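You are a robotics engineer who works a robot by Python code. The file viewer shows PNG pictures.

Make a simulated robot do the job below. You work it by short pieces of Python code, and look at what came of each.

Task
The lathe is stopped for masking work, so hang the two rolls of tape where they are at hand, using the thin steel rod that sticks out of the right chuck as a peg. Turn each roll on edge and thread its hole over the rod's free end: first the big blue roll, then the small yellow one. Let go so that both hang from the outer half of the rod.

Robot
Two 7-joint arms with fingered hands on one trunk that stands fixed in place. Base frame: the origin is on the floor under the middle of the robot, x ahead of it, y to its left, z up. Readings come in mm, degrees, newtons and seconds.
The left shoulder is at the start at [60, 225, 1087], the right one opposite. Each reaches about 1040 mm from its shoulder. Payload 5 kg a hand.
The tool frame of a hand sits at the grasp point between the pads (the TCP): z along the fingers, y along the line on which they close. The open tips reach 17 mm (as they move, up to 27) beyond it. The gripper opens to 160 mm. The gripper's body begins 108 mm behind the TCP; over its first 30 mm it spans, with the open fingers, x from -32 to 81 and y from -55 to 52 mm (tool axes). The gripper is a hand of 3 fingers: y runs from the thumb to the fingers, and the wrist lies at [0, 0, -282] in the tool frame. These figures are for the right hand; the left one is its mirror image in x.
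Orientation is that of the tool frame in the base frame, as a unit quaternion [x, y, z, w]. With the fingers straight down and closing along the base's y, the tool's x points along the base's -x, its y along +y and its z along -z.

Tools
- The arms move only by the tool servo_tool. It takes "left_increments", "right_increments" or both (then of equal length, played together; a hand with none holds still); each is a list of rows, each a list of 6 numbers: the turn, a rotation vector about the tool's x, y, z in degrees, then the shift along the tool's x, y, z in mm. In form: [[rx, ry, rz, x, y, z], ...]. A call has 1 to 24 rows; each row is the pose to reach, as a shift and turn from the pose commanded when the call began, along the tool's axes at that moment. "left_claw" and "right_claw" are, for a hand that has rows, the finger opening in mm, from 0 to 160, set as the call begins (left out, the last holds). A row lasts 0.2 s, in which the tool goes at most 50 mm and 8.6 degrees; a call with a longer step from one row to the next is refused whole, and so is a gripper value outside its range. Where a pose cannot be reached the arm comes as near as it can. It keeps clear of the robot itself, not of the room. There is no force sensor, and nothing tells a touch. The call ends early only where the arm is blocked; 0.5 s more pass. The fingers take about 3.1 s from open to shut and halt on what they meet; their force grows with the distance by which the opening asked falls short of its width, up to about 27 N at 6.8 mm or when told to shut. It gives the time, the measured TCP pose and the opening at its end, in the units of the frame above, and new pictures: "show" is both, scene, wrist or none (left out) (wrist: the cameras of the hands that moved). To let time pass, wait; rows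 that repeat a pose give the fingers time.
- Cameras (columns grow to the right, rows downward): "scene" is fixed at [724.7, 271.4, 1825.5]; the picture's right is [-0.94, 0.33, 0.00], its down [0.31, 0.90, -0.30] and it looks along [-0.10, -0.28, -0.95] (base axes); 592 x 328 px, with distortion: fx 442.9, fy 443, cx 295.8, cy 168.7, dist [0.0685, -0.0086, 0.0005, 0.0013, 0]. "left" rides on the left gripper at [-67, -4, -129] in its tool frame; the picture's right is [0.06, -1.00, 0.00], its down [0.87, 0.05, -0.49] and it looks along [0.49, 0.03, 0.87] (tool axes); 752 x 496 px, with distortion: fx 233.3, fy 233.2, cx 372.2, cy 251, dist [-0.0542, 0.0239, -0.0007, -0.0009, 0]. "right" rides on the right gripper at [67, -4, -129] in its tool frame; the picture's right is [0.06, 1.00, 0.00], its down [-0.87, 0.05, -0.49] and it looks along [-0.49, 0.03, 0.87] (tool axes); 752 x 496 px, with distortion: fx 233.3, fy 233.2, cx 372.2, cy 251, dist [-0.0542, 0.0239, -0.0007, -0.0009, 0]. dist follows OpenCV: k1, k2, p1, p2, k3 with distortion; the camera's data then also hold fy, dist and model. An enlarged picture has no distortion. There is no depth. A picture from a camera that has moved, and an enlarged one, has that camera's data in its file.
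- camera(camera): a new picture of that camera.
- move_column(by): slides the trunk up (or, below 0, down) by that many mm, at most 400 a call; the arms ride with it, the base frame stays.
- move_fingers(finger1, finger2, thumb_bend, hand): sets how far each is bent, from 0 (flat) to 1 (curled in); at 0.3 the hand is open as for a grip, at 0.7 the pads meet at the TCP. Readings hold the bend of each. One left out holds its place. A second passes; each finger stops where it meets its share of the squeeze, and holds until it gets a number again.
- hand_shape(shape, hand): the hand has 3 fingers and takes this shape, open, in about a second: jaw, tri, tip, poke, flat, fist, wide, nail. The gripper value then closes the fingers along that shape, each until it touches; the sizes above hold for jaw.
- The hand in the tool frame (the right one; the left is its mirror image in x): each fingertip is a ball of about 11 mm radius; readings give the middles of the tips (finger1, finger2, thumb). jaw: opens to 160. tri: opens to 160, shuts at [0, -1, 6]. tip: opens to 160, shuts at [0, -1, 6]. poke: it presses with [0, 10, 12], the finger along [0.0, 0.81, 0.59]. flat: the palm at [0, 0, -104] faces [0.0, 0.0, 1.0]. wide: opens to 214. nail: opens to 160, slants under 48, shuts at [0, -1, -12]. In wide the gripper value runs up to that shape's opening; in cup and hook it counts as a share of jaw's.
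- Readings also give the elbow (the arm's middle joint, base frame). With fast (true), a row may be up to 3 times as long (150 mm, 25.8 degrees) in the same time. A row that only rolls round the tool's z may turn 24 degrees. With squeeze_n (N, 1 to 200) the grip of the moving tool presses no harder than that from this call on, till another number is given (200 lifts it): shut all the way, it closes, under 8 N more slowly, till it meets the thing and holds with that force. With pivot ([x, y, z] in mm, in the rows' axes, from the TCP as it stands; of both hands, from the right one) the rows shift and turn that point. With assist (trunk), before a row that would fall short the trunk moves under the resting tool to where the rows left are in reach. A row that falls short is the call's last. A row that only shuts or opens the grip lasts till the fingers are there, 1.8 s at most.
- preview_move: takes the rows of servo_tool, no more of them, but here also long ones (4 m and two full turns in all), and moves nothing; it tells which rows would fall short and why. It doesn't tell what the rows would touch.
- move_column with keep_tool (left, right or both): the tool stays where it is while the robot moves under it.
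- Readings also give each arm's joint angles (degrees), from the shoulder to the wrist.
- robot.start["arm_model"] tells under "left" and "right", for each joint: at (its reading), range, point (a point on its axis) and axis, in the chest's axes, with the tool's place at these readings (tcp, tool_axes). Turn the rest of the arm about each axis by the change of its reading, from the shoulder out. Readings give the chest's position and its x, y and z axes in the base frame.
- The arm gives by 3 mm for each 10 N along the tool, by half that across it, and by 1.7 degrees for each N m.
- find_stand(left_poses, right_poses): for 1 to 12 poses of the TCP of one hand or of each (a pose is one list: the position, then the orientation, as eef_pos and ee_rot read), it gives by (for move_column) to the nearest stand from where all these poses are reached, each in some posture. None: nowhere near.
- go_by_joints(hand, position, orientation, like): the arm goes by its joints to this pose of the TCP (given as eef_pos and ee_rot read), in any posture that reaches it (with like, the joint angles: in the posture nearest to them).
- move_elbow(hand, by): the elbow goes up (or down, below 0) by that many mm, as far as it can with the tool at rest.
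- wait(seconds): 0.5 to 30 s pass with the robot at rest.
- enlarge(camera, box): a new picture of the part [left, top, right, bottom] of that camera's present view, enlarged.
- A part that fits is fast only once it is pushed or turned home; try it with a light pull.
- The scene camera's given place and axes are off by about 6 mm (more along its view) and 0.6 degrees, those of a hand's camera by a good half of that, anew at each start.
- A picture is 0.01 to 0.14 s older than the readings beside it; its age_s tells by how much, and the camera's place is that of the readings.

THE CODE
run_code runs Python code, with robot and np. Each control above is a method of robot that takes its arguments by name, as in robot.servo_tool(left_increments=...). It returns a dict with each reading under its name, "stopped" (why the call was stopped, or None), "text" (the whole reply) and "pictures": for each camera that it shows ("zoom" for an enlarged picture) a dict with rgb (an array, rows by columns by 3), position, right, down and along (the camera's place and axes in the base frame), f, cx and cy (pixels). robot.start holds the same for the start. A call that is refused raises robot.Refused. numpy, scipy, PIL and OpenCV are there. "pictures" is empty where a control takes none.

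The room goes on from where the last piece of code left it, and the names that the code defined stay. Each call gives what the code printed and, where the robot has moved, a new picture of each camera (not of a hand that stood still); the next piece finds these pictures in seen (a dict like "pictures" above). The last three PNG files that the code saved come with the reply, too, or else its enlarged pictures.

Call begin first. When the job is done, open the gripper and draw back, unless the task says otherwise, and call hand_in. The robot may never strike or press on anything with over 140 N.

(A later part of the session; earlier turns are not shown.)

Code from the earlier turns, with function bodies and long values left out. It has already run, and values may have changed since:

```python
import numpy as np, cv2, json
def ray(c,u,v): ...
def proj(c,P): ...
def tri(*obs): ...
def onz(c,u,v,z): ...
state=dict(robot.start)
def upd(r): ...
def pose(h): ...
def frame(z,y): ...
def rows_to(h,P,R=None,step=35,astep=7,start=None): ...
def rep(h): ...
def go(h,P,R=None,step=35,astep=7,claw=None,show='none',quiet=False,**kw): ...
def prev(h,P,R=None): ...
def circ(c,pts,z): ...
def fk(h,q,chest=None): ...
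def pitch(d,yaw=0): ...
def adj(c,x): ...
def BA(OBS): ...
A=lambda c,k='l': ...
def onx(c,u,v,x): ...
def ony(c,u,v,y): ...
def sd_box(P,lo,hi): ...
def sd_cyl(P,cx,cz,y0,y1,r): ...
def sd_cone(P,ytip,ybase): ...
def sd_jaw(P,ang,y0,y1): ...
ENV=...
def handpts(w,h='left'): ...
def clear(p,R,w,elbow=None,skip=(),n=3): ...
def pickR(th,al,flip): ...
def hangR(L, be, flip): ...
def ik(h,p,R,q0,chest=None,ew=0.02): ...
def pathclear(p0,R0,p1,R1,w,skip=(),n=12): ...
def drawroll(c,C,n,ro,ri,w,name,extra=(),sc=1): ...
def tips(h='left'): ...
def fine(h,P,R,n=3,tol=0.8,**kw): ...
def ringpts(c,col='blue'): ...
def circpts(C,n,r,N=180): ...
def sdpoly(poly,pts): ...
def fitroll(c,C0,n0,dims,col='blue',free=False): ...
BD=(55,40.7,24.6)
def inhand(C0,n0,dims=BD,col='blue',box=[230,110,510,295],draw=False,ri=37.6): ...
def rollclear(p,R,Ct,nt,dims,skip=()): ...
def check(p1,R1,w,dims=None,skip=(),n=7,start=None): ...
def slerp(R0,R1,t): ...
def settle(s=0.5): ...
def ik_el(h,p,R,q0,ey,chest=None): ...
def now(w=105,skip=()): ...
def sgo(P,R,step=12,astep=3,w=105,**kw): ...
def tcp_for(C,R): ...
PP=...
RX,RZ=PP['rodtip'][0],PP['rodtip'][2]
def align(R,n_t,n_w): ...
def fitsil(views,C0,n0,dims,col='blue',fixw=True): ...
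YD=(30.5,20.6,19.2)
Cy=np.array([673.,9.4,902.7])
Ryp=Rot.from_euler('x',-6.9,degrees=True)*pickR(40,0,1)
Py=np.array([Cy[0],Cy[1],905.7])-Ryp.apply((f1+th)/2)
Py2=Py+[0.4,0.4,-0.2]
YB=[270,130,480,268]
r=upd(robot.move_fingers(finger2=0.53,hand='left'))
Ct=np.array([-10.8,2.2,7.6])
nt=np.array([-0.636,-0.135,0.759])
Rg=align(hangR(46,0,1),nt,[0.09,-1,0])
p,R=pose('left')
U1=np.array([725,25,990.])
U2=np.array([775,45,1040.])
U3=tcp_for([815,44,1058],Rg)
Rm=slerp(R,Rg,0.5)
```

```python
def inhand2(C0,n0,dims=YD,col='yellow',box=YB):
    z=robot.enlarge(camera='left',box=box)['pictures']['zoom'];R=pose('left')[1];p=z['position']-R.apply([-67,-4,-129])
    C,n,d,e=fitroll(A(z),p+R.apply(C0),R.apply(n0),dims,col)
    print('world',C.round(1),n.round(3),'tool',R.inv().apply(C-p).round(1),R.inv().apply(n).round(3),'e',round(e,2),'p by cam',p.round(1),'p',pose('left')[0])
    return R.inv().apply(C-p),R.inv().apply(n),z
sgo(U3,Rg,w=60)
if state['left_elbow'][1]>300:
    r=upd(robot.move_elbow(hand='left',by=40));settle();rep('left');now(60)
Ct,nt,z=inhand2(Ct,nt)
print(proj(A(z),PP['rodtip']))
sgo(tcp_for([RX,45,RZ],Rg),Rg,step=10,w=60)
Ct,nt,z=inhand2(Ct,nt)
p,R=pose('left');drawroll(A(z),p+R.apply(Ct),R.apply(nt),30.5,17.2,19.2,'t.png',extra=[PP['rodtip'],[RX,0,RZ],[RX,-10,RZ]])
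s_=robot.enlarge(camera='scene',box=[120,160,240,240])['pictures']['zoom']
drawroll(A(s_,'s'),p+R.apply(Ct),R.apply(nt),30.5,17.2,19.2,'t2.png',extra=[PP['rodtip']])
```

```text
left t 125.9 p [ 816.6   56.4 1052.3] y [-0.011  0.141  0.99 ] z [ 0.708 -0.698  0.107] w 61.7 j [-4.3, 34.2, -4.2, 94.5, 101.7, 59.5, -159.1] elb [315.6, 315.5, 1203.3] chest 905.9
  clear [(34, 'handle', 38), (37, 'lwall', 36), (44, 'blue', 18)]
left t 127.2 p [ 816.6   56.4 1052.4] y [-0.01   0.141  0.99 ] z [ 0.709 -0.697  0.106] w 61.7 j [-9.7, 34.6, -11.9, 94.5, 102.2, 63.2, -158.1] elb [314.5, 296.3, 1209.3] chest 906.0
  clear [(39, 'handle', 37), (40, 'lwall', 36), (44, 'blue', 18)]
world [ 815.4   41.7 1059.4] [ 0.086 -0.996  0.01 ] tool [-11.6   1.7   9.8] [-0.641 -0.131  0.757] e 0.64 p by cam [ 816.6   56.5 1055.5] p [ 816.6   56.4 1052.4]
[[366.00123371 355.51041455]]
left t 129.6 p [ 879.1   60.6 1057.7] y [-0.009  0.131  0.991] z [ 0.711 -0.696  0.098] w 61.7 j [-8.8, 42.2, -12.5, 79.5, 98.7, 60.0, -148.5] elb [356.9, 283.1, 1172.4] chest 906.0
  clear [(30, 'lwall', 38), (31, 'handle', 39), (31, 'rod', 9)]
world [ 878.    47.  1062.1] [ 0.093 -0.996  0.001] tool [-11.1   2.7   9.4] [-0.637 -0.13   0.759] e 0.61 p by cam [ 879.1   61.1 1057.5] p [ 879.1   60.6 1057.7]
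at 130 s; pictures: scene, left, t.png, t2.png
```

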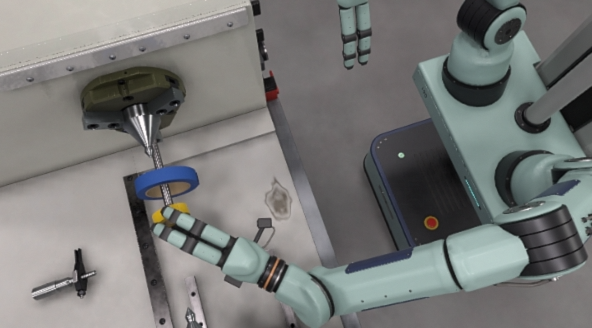

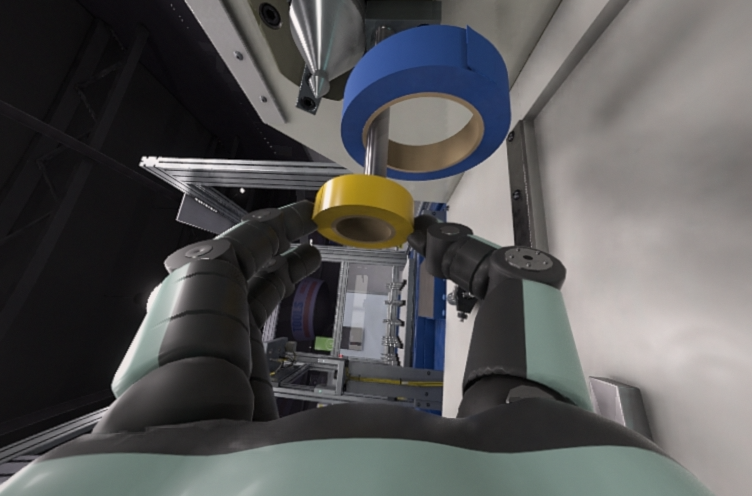

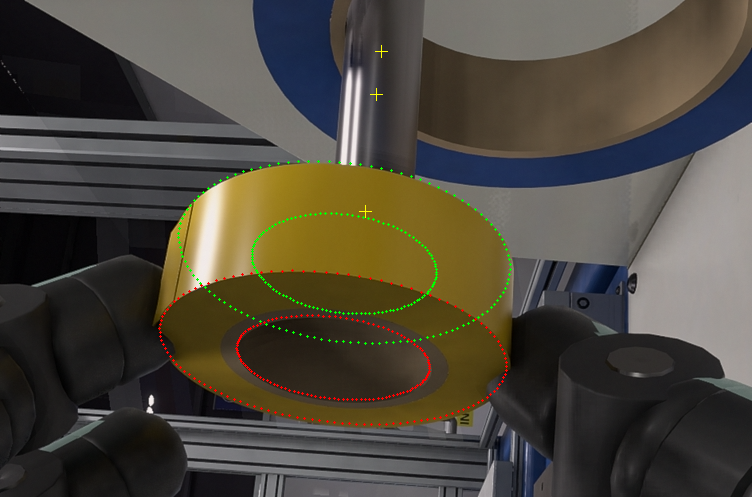

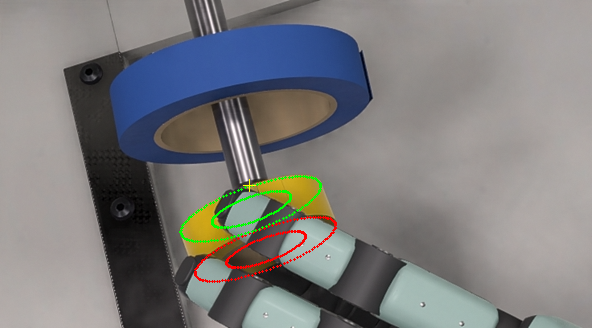

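```python
p,R=pose('left')
sgo(p+[-0.3,-4,-4.5],R,step=4,w=60)
Ct,nt,z=inhand2(Ct,nt)
Rg2=align(R,nt,[0.03,-1,0])
sgo(tcp_for([RX,14,RZ-2],Rg2),Rg2,step=4,astep=1,w=60)
Ct2,nt2,z=inhand2(Ct,nt)
s_=robot.enlarge(camera='scene',box=[120,160,240,240])['pictures']['zoom']
print(state['left_fingertips'])
```

```text
left t 130.7 p [ 880.2   56.  1052.5] y [-0.013  0.131  0.991] z [ 0.712 -0.695  0.101] w 61.7 j [-8.9, 42.6, -12.3, 79.6, 99.3, 60.0, -149.3] elb [359.0, 284.2, 1173.4] chest 906.0
  clear [(24, 'rod', 9), (33, 'lwall', 38), (34, 'handle', 39)]
world [ 878.4   43.1 1058.1] [ 0.093 -0.996  0.002] tool [-11.4   2.1   9.8] [-0.639 -0.129  0.758] e 0.64 p by cam [ 879.4   57.7 1054.1] p [ 880.2   56.  1052.5]
left t 132.9 p [ 878.2   28.3 1053.1] y [0.004 0.127 0.992] z [ 0.666 -0.74   0.092] w 61.7 j [-9.6, 44.5, -11.7, 76.4, 95.3, 60.5, -145.4] elb [367.7, 273.0, 1166.0] chest 906.0
  clear [(17, 'blue', 18), (19, 'rod', 9), (46, 'handle', 40)]
world [ 876.2   14.4 1058.9] [ 0.026 -1.    -0.001] tool [-11.5   2.2   9.1] [-0.641 -0.128  0.757] e 0.66 p by cam [ 878.7   28.5 1054.9] p [ 878.2   28.3 1053.1]
[[-15.0, 40.2, 7.1], [14.5, 45.0, 6.2], [-0.2, -34.3, 4.8]]
at 133 s; pictures: scene, left, 200_zoom.png, 203_zoom.png, 204_zoom.png
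```

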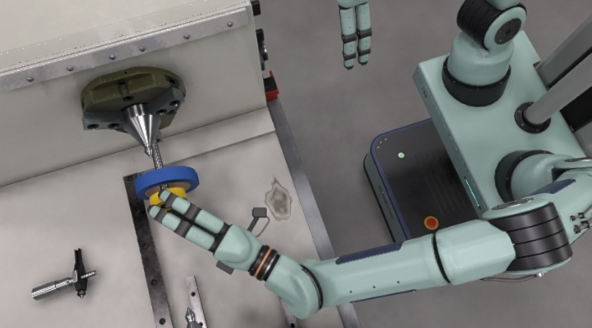

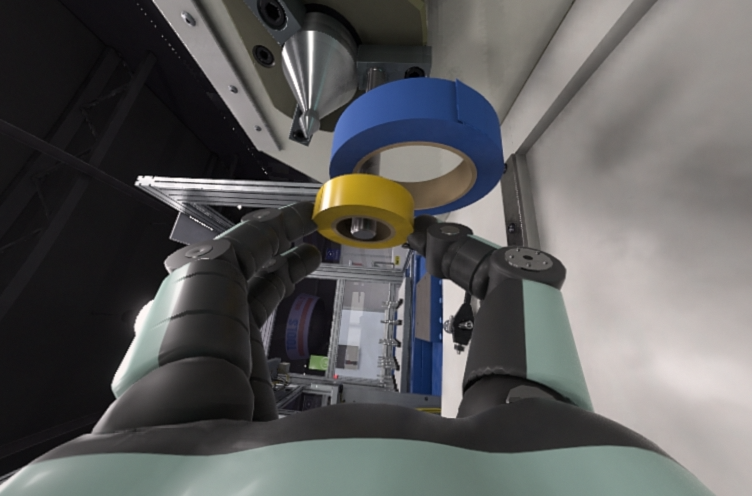

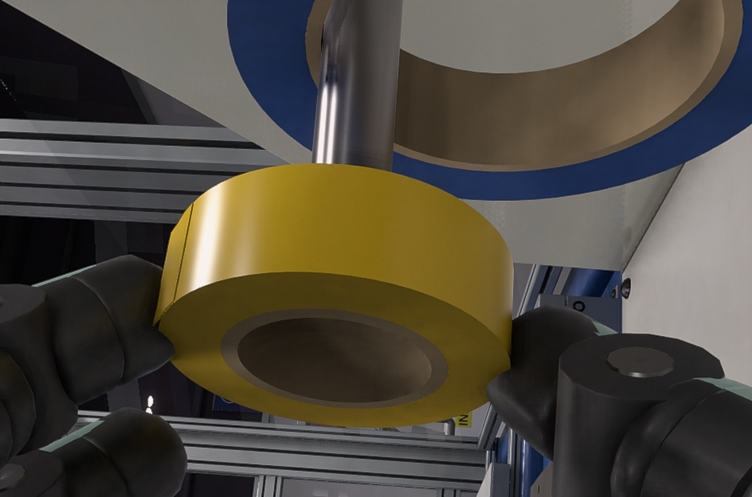

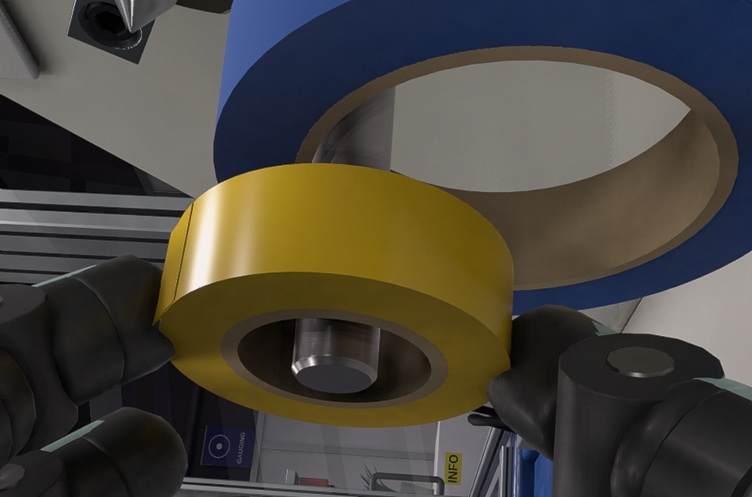

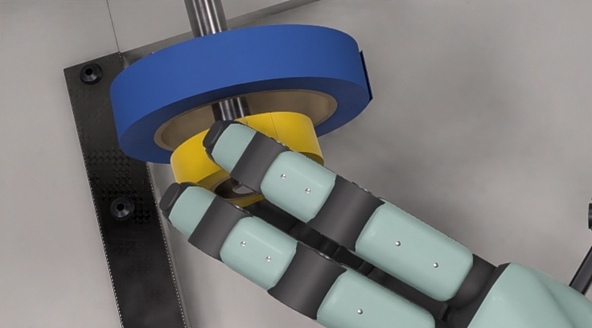

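```python
p,R=pose('left')
Rg3=align(R,nt,[0,-1,0])
r=go('left',p+[0.8,-13.2,-4],Rg3,step=3,astep=1);settle();rep('left')
Ct2,nt2,z=inhand2(Ct,nt)
p,R=pose('left')
r=go('left',p+[0,0,-4.5],R,step=2,astep=1);settle();rep('left')
Ct2,nt2,z=inhand2(Ct,nt)
s_=robot.enlarge(camera='scene',box=[120,160,240,240])['pictures']['zoom']
print(state['left_fingertips'],tips())
```

```text
left t 134.3 p [ 880.2   14.4 1051.1] y [0.007 0.124 0.992] z [ 0.646 -0.758  0.09 ] w 61.7 j [-9.9, 45.9, -11.4, 74.5, 93.8, 60.7, -144.1] elb [372.4, 267.3, 1158.8] chest 906.1
left t 134.8 p [ 880.2   14.6 1050.8] y [0.007 0.124 0.992] z [ 0.646 -0.758  0.09 ] w 61.7 j [-9.9, 45.9, -11.4, 74.5, 93.8, 60.7, -144.1] elb [372.4, 267.3, 1158.8] chest 906.0
world [ 8.772e+02 -5.000e-01  1.055e+03] [ 0.007 -1.     0.005] tool [-10.9   1.7  10.8] [-0.635 -0.119  0.763] e 6.66 p by cam [ 878.5   14.4 1051.4] p [ 880.2   14.6 1050.8]
left t 135.7 p [ 878.9   14.8 1043.8] y [0.007 0.124 0.992] z [ 0.646 -0.758  0.09 ] w 61.7 j [-9.6, 46.1, -11.2, 75.0, 94.1, 61.1, -145.0] elb [370.7, 270.9, 1158.7] chest 906.0
left t 136.2 p [ 878.8   14.9 1044.1] y [0.007 0.124 0.992] z [ 0.646 -0.758  0.09 ] w 61.7 j [-9.6, 46.1, -11.3, 75.0, 94.1, 61.1, -145.0] elb [370.7, 270.9, 1158.7] chest 906.0
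world [ 876.6    1.8 1049.9] [-0.006 -1.    -0.005] tool [-11.6   2.1   8.5] [-0.644 -0.13   0.754] e 7.7 p by cam [ 879.9   15.4 1046. ] p [ 878.8   14.9 1044.1]
[[-15.0, 40.2, 7.1], [14.5, 45.0, 6.2], [-0.2, -34.3, 4.8]] [[ 872.2    4.9 1085.9]
 [ 894.2   25.1 1088.1]
 [ 881.5    6.9 1010.5]]
at 136 s; pictures: scene, left, 208_zoom.png, 211_zoom.png, 212_zoom.png
```

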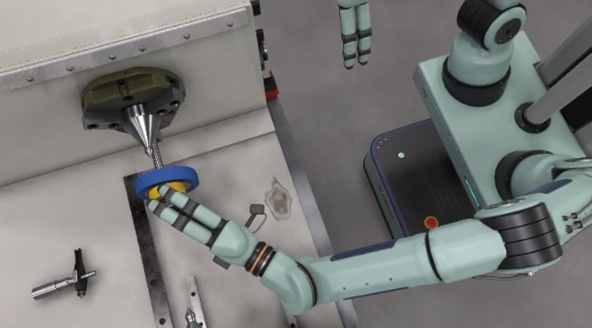

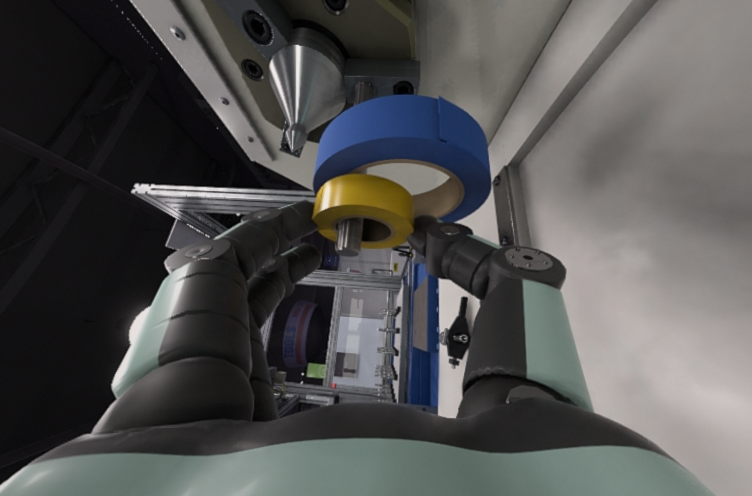

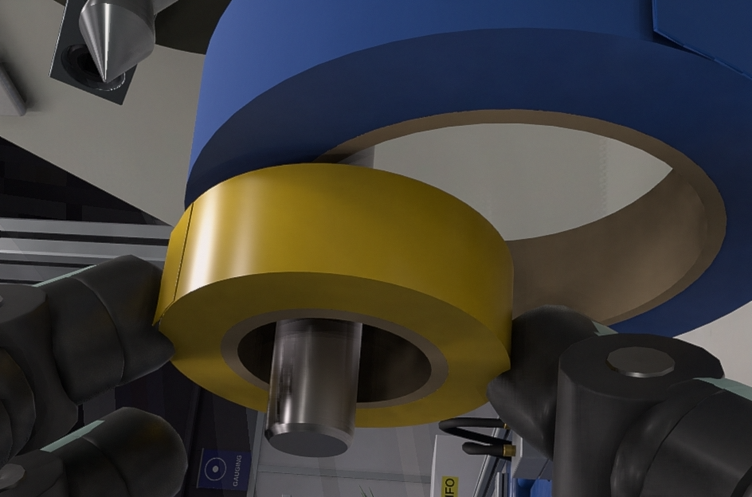

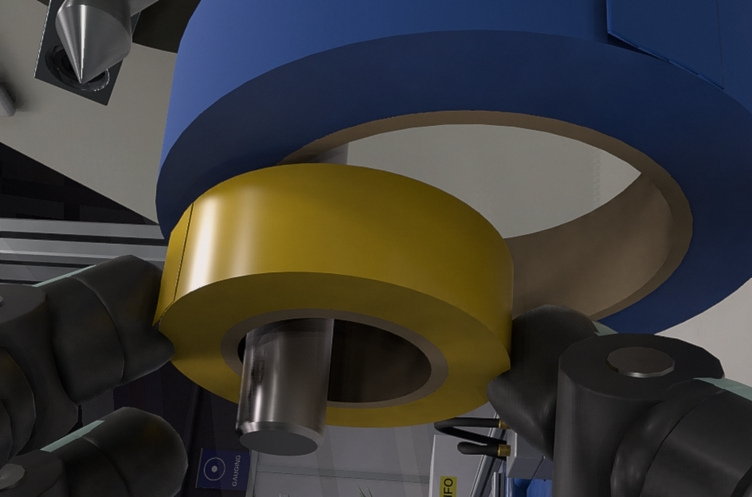

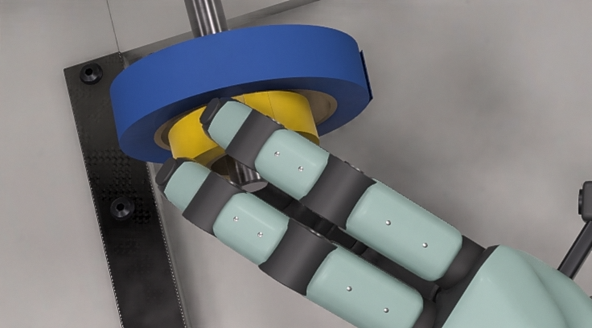

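```python
r=upd(robot.servo_tool(left_increments=[[0]*6]*4,left_claw=86));settle(2);rep('left');print(state['left_fingertips'],tips())
z=robot.enlarge(camera='left',box=[240,80,520,265])['pictures']['zoom']
```

```text
left t 140.2 p [ 878.8   14.9 1044.2] y [0.007 0.124 0.992] z [ 0.646 -0.758  0.09 ] w 85.6 j [-9.6, 46.1, -11.3, 75.0, 94.1, 61.1, -145.0] elb [370.7, 270.9, 1158.7] chest 906.0
[[-14.7, 52.8, 6.3], [14.9, 54.6, 5.6], [-0.1, -55.5, 4.7]] [[ 872.     7.3 1098.4]
 [ 894.2   27.  1097.6]
 [ 881.4    4.4  989.6]]
at 140 s; pictures: scene, left, 216_zoom.png
```

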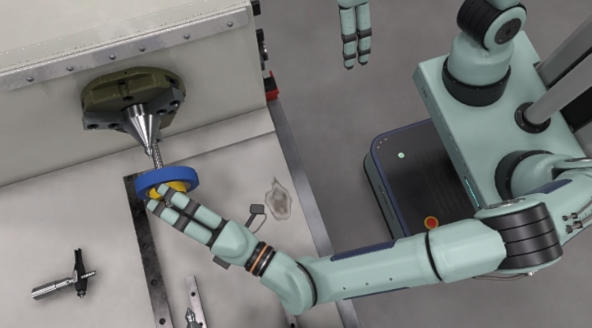

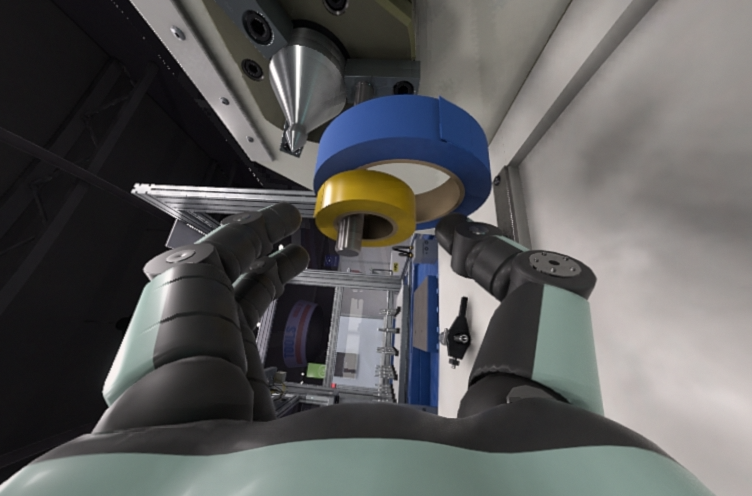

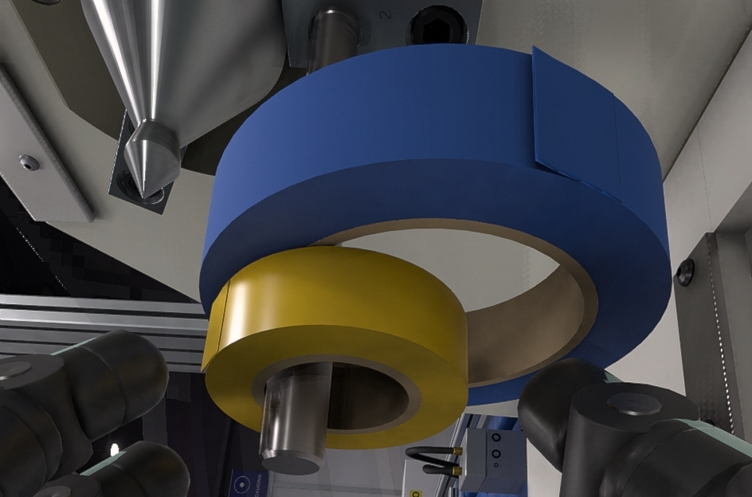

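```python
ENV['yel']=lambda P:sd_cyl(P,877,1049,-11,12,31)
p,R=pose('left');T=p+[-35,27,-1]
check(T,R,86,n=4);check([775,48,1050],R,86,n=3,start=(T,R))
sgo(T,R,step=6,w=86)
sgo([775,48,1050],R,step=14,w=86)
Rf=align(R,[0,0,1],[0.93,-0.25,-0.25]);F=np.array([690,10,1075.])
check(F,Rf,120,n=5)
sgo(F,Rf,step=16,astep=4,w=120,claw=140)
settle(2)
zf=robot.enlarge(camera='left',box=[270,130,480,268])['pictures']['zoom']
sf=robot.enlarge(camera='scene',box=[110,130,240,220])['pictures']['zoom']
```

```text
0.0 [(2, 'blue', 18), (9, 'yel', 9)] 
0.33 [(11, 'blue', 18), (12, 'yel', 9)] 
0.67 [(19, 'yel', 9), (20, 'blue', 18)] 
1.0 [(29, 'blue', 18), (29, 'yel', 18)] 
0.0 [(29, 'blue', 18), (29, 'yel', 18)] 
0.5 [(35, 'blue', 18), (37, 'lwall', 35)] 
1.0 [(35, 'lwall', 35), (40, 'handle', 35)] 
left t 142.7 p [ 843.4   42.8 1042.9] y [0.007 0.124 0.992] z [ 0.646 -0.758  0.09 ] w 85.6 j [-7.9, 40.4, -11.0, 84.4, 93.5, 64.4, -150.2] elb [348.7, 293.3, 1182.9] chest 906.0
  clear [(29, 'yel', 18), (30, 'blue', 18), (30, 'handle', 39)]
left t 144.6 p [ 777.5   46.7 1051.2] y [0.01  0.125 0.992] z [ 0.641 -0.762  0.09 ] w 85.6 j [-8.1, 31.6, -10.1, 99.1, 95.2, 66.3, -157.9] elb [301.3, 311.5, 1220.2] chest 906.0
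  clear [(32, 'handle', 37), (34, 'lwall', 35), (52, 'blue', 18)]
0.0 [(34, 'lwall', 35), (40, 'handle', 35)] 
0.25 [(58, 'bed', 24), (71, 'blue', 18)] 
0.5 [(69, 'bed', 24), (70, 'lip', 24)] 
0.75 [(73, 'lip', 24), (80, 'bed', 24)] 
1.0 [(84, 'lip', 24), (91, 'bed', 24)] 
left t 147.9 p [ 687.1   12.1 1074.9] y [ 0.248 -0.027  0.968] z [ 0.936 -0.252 -0.246] w 138.4 j [-87.4, 32.1, -73.6, 118.1, 164.5, 21.7, -162.9] elb [107.1, 132.2, 1298.8] chest 906.1
  clear [(84, 'lip', 24), (91, 'bed', 24), (129, 'rjaw', 9)]
at 150 s; pictures: scene, left, 225_zoom.png, 226_zoom.png
```

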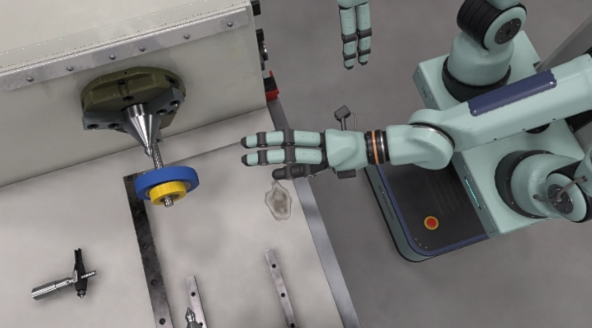

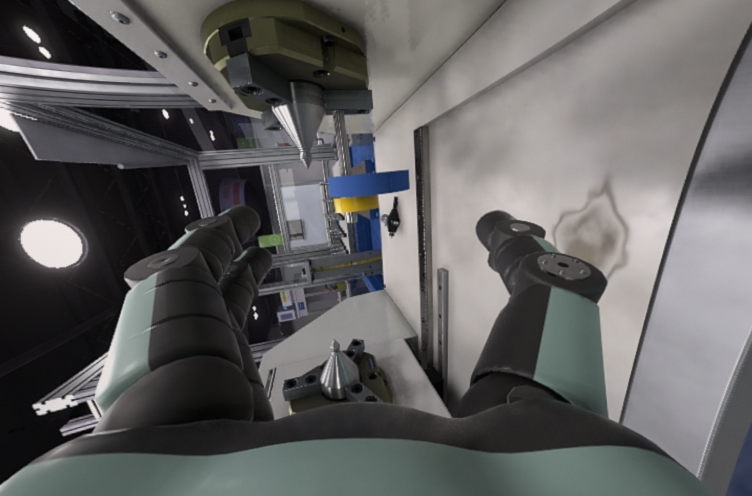

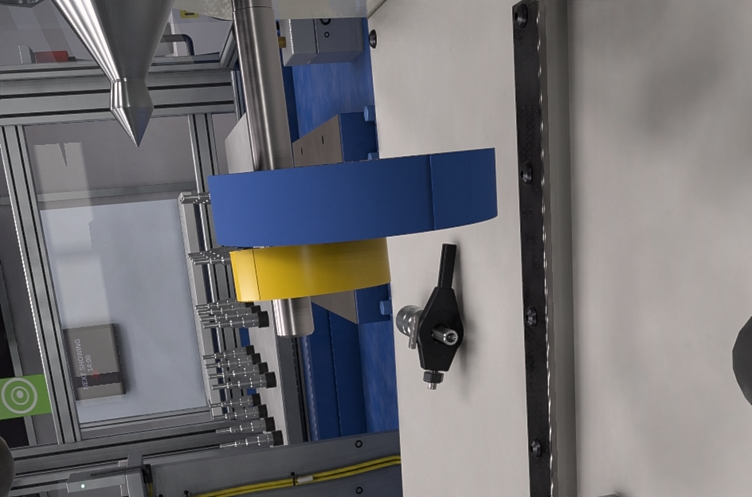

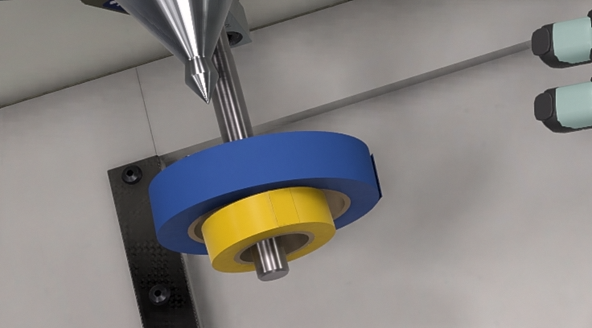

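```python
p,R=pose('left')
r=prev('left',[590,30,1120],R)
if 'every row is in reach' in r['text']: sgo([590,30,1120],R,step=20,w=160,claw=160)
settle(10)
sf2=robot.enlarge(camera='scene',box=[110,130,240,220])['pictures']['zoom']
for s_ in(sf,sf2):
    print('blue',fitsil([A(zf),A(s_,'s')],[877,-26,1029],[0,-1,0],BD),'yellow',fitsil([A(zf),A(s_,'s')],[877,1,1049],[0,-1,0],YD,'yellow'))
for s_ in(sf,sf2):
    hsv=cv2.cvtColor(s_['rgb'],cv2.COLOR_RGB2HSV)
    print([np.argwhere(m).mean(0).round(1) for m in((hsv[...,0]>100)&(hsv[...,0]<125)&(hsv[...,1]>110),(hsv[...,0]>19)&(hsv[...,0]<34)&(hsv[...,1]>160))])
print('rod end',onx(A(zf),295,335,RX),'yellow faces',onx(A(zf),232,252,RX),onx(A(zf),238,301,RX),'blue faces',onx(A(zf),209,176,RX),onx(A(zf),218,244,RX))
```

```text
every row is in reach
left fingertips at the last pose, as now bent (base frame): [[614.0, 11.0, 1197.0], [622.0, 40.0, 1195.0], [576.0, 30.0, 1039.0]]
left t 152.0 p [ 591.7   29.5 1118.8] y [ 0.247 -0.028  0.969] z [ 0.936 -0.25  -0.245] w 159.6 j [-117.7, 34.1, -101.8, 127.0, 146.1, 14.9, -139.5] elb [-7.0, 144.4, 1294.1] chest 906.2
  clear [(121, 'lip', 18), (129, 'bed', 18), (185, 'rwall', 9)]
blue (array([ 877.6,  -26.8, 1028.2]), array([-0.057, -0.998,  0.024]), np.float64(0.54)) yellow (array([ 8.7620e+02, -8.0000e-01,  1.0493e+03]), array([ 0.035, -0.999,  0.037]), np.float64(0.89))
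blue (array([ 877.6,  -26.8, 1028.2]), array([-0.058, -0.998,  0.024]), np.float64(0.54)) yellow (array([ 8.7640e+02, -8.0000e-01,  1.0491e+03]), array([ 0.034, -0.999,  0.031]), np.float64(1.0))
[array([177.1, 257.7]), array([222.1, 265.6])]
[array([177.1, 257.9]), array([222.1, 265.6])]
rod end [ 877.6   25.9 1056.6] yellow faces [ 877.6   -9.  1077.7] [ 877.6   10.  1077.7] blue faces [ 877.6  -37.7 1082.8] [ 877.6  -12.5 1082.7]
at 162 s; pictures: scene, left, 232_zoom.png
```

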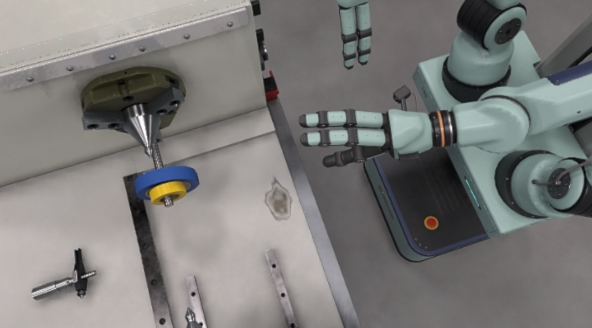

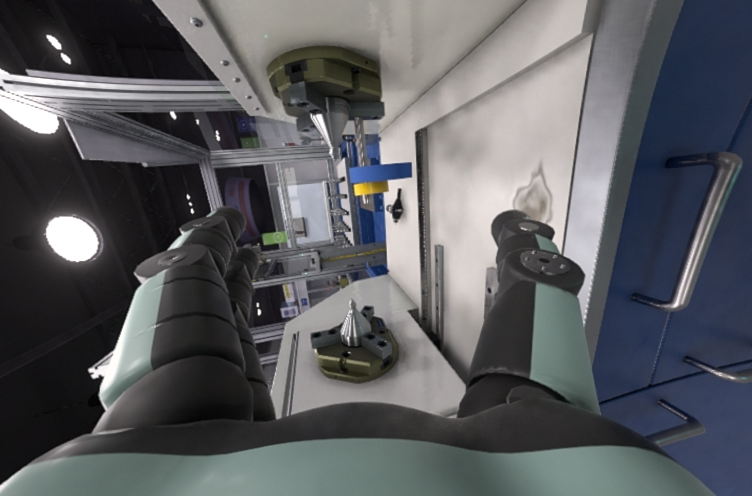

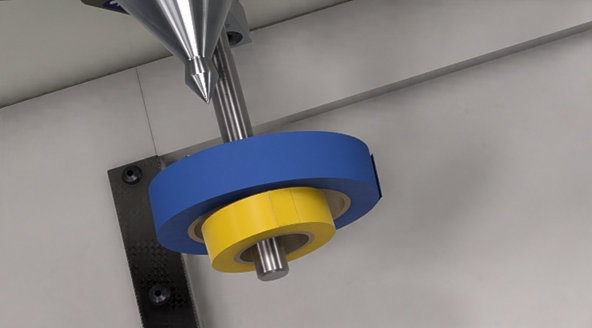

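Request:
hand_in()

```text
Handed in.
```

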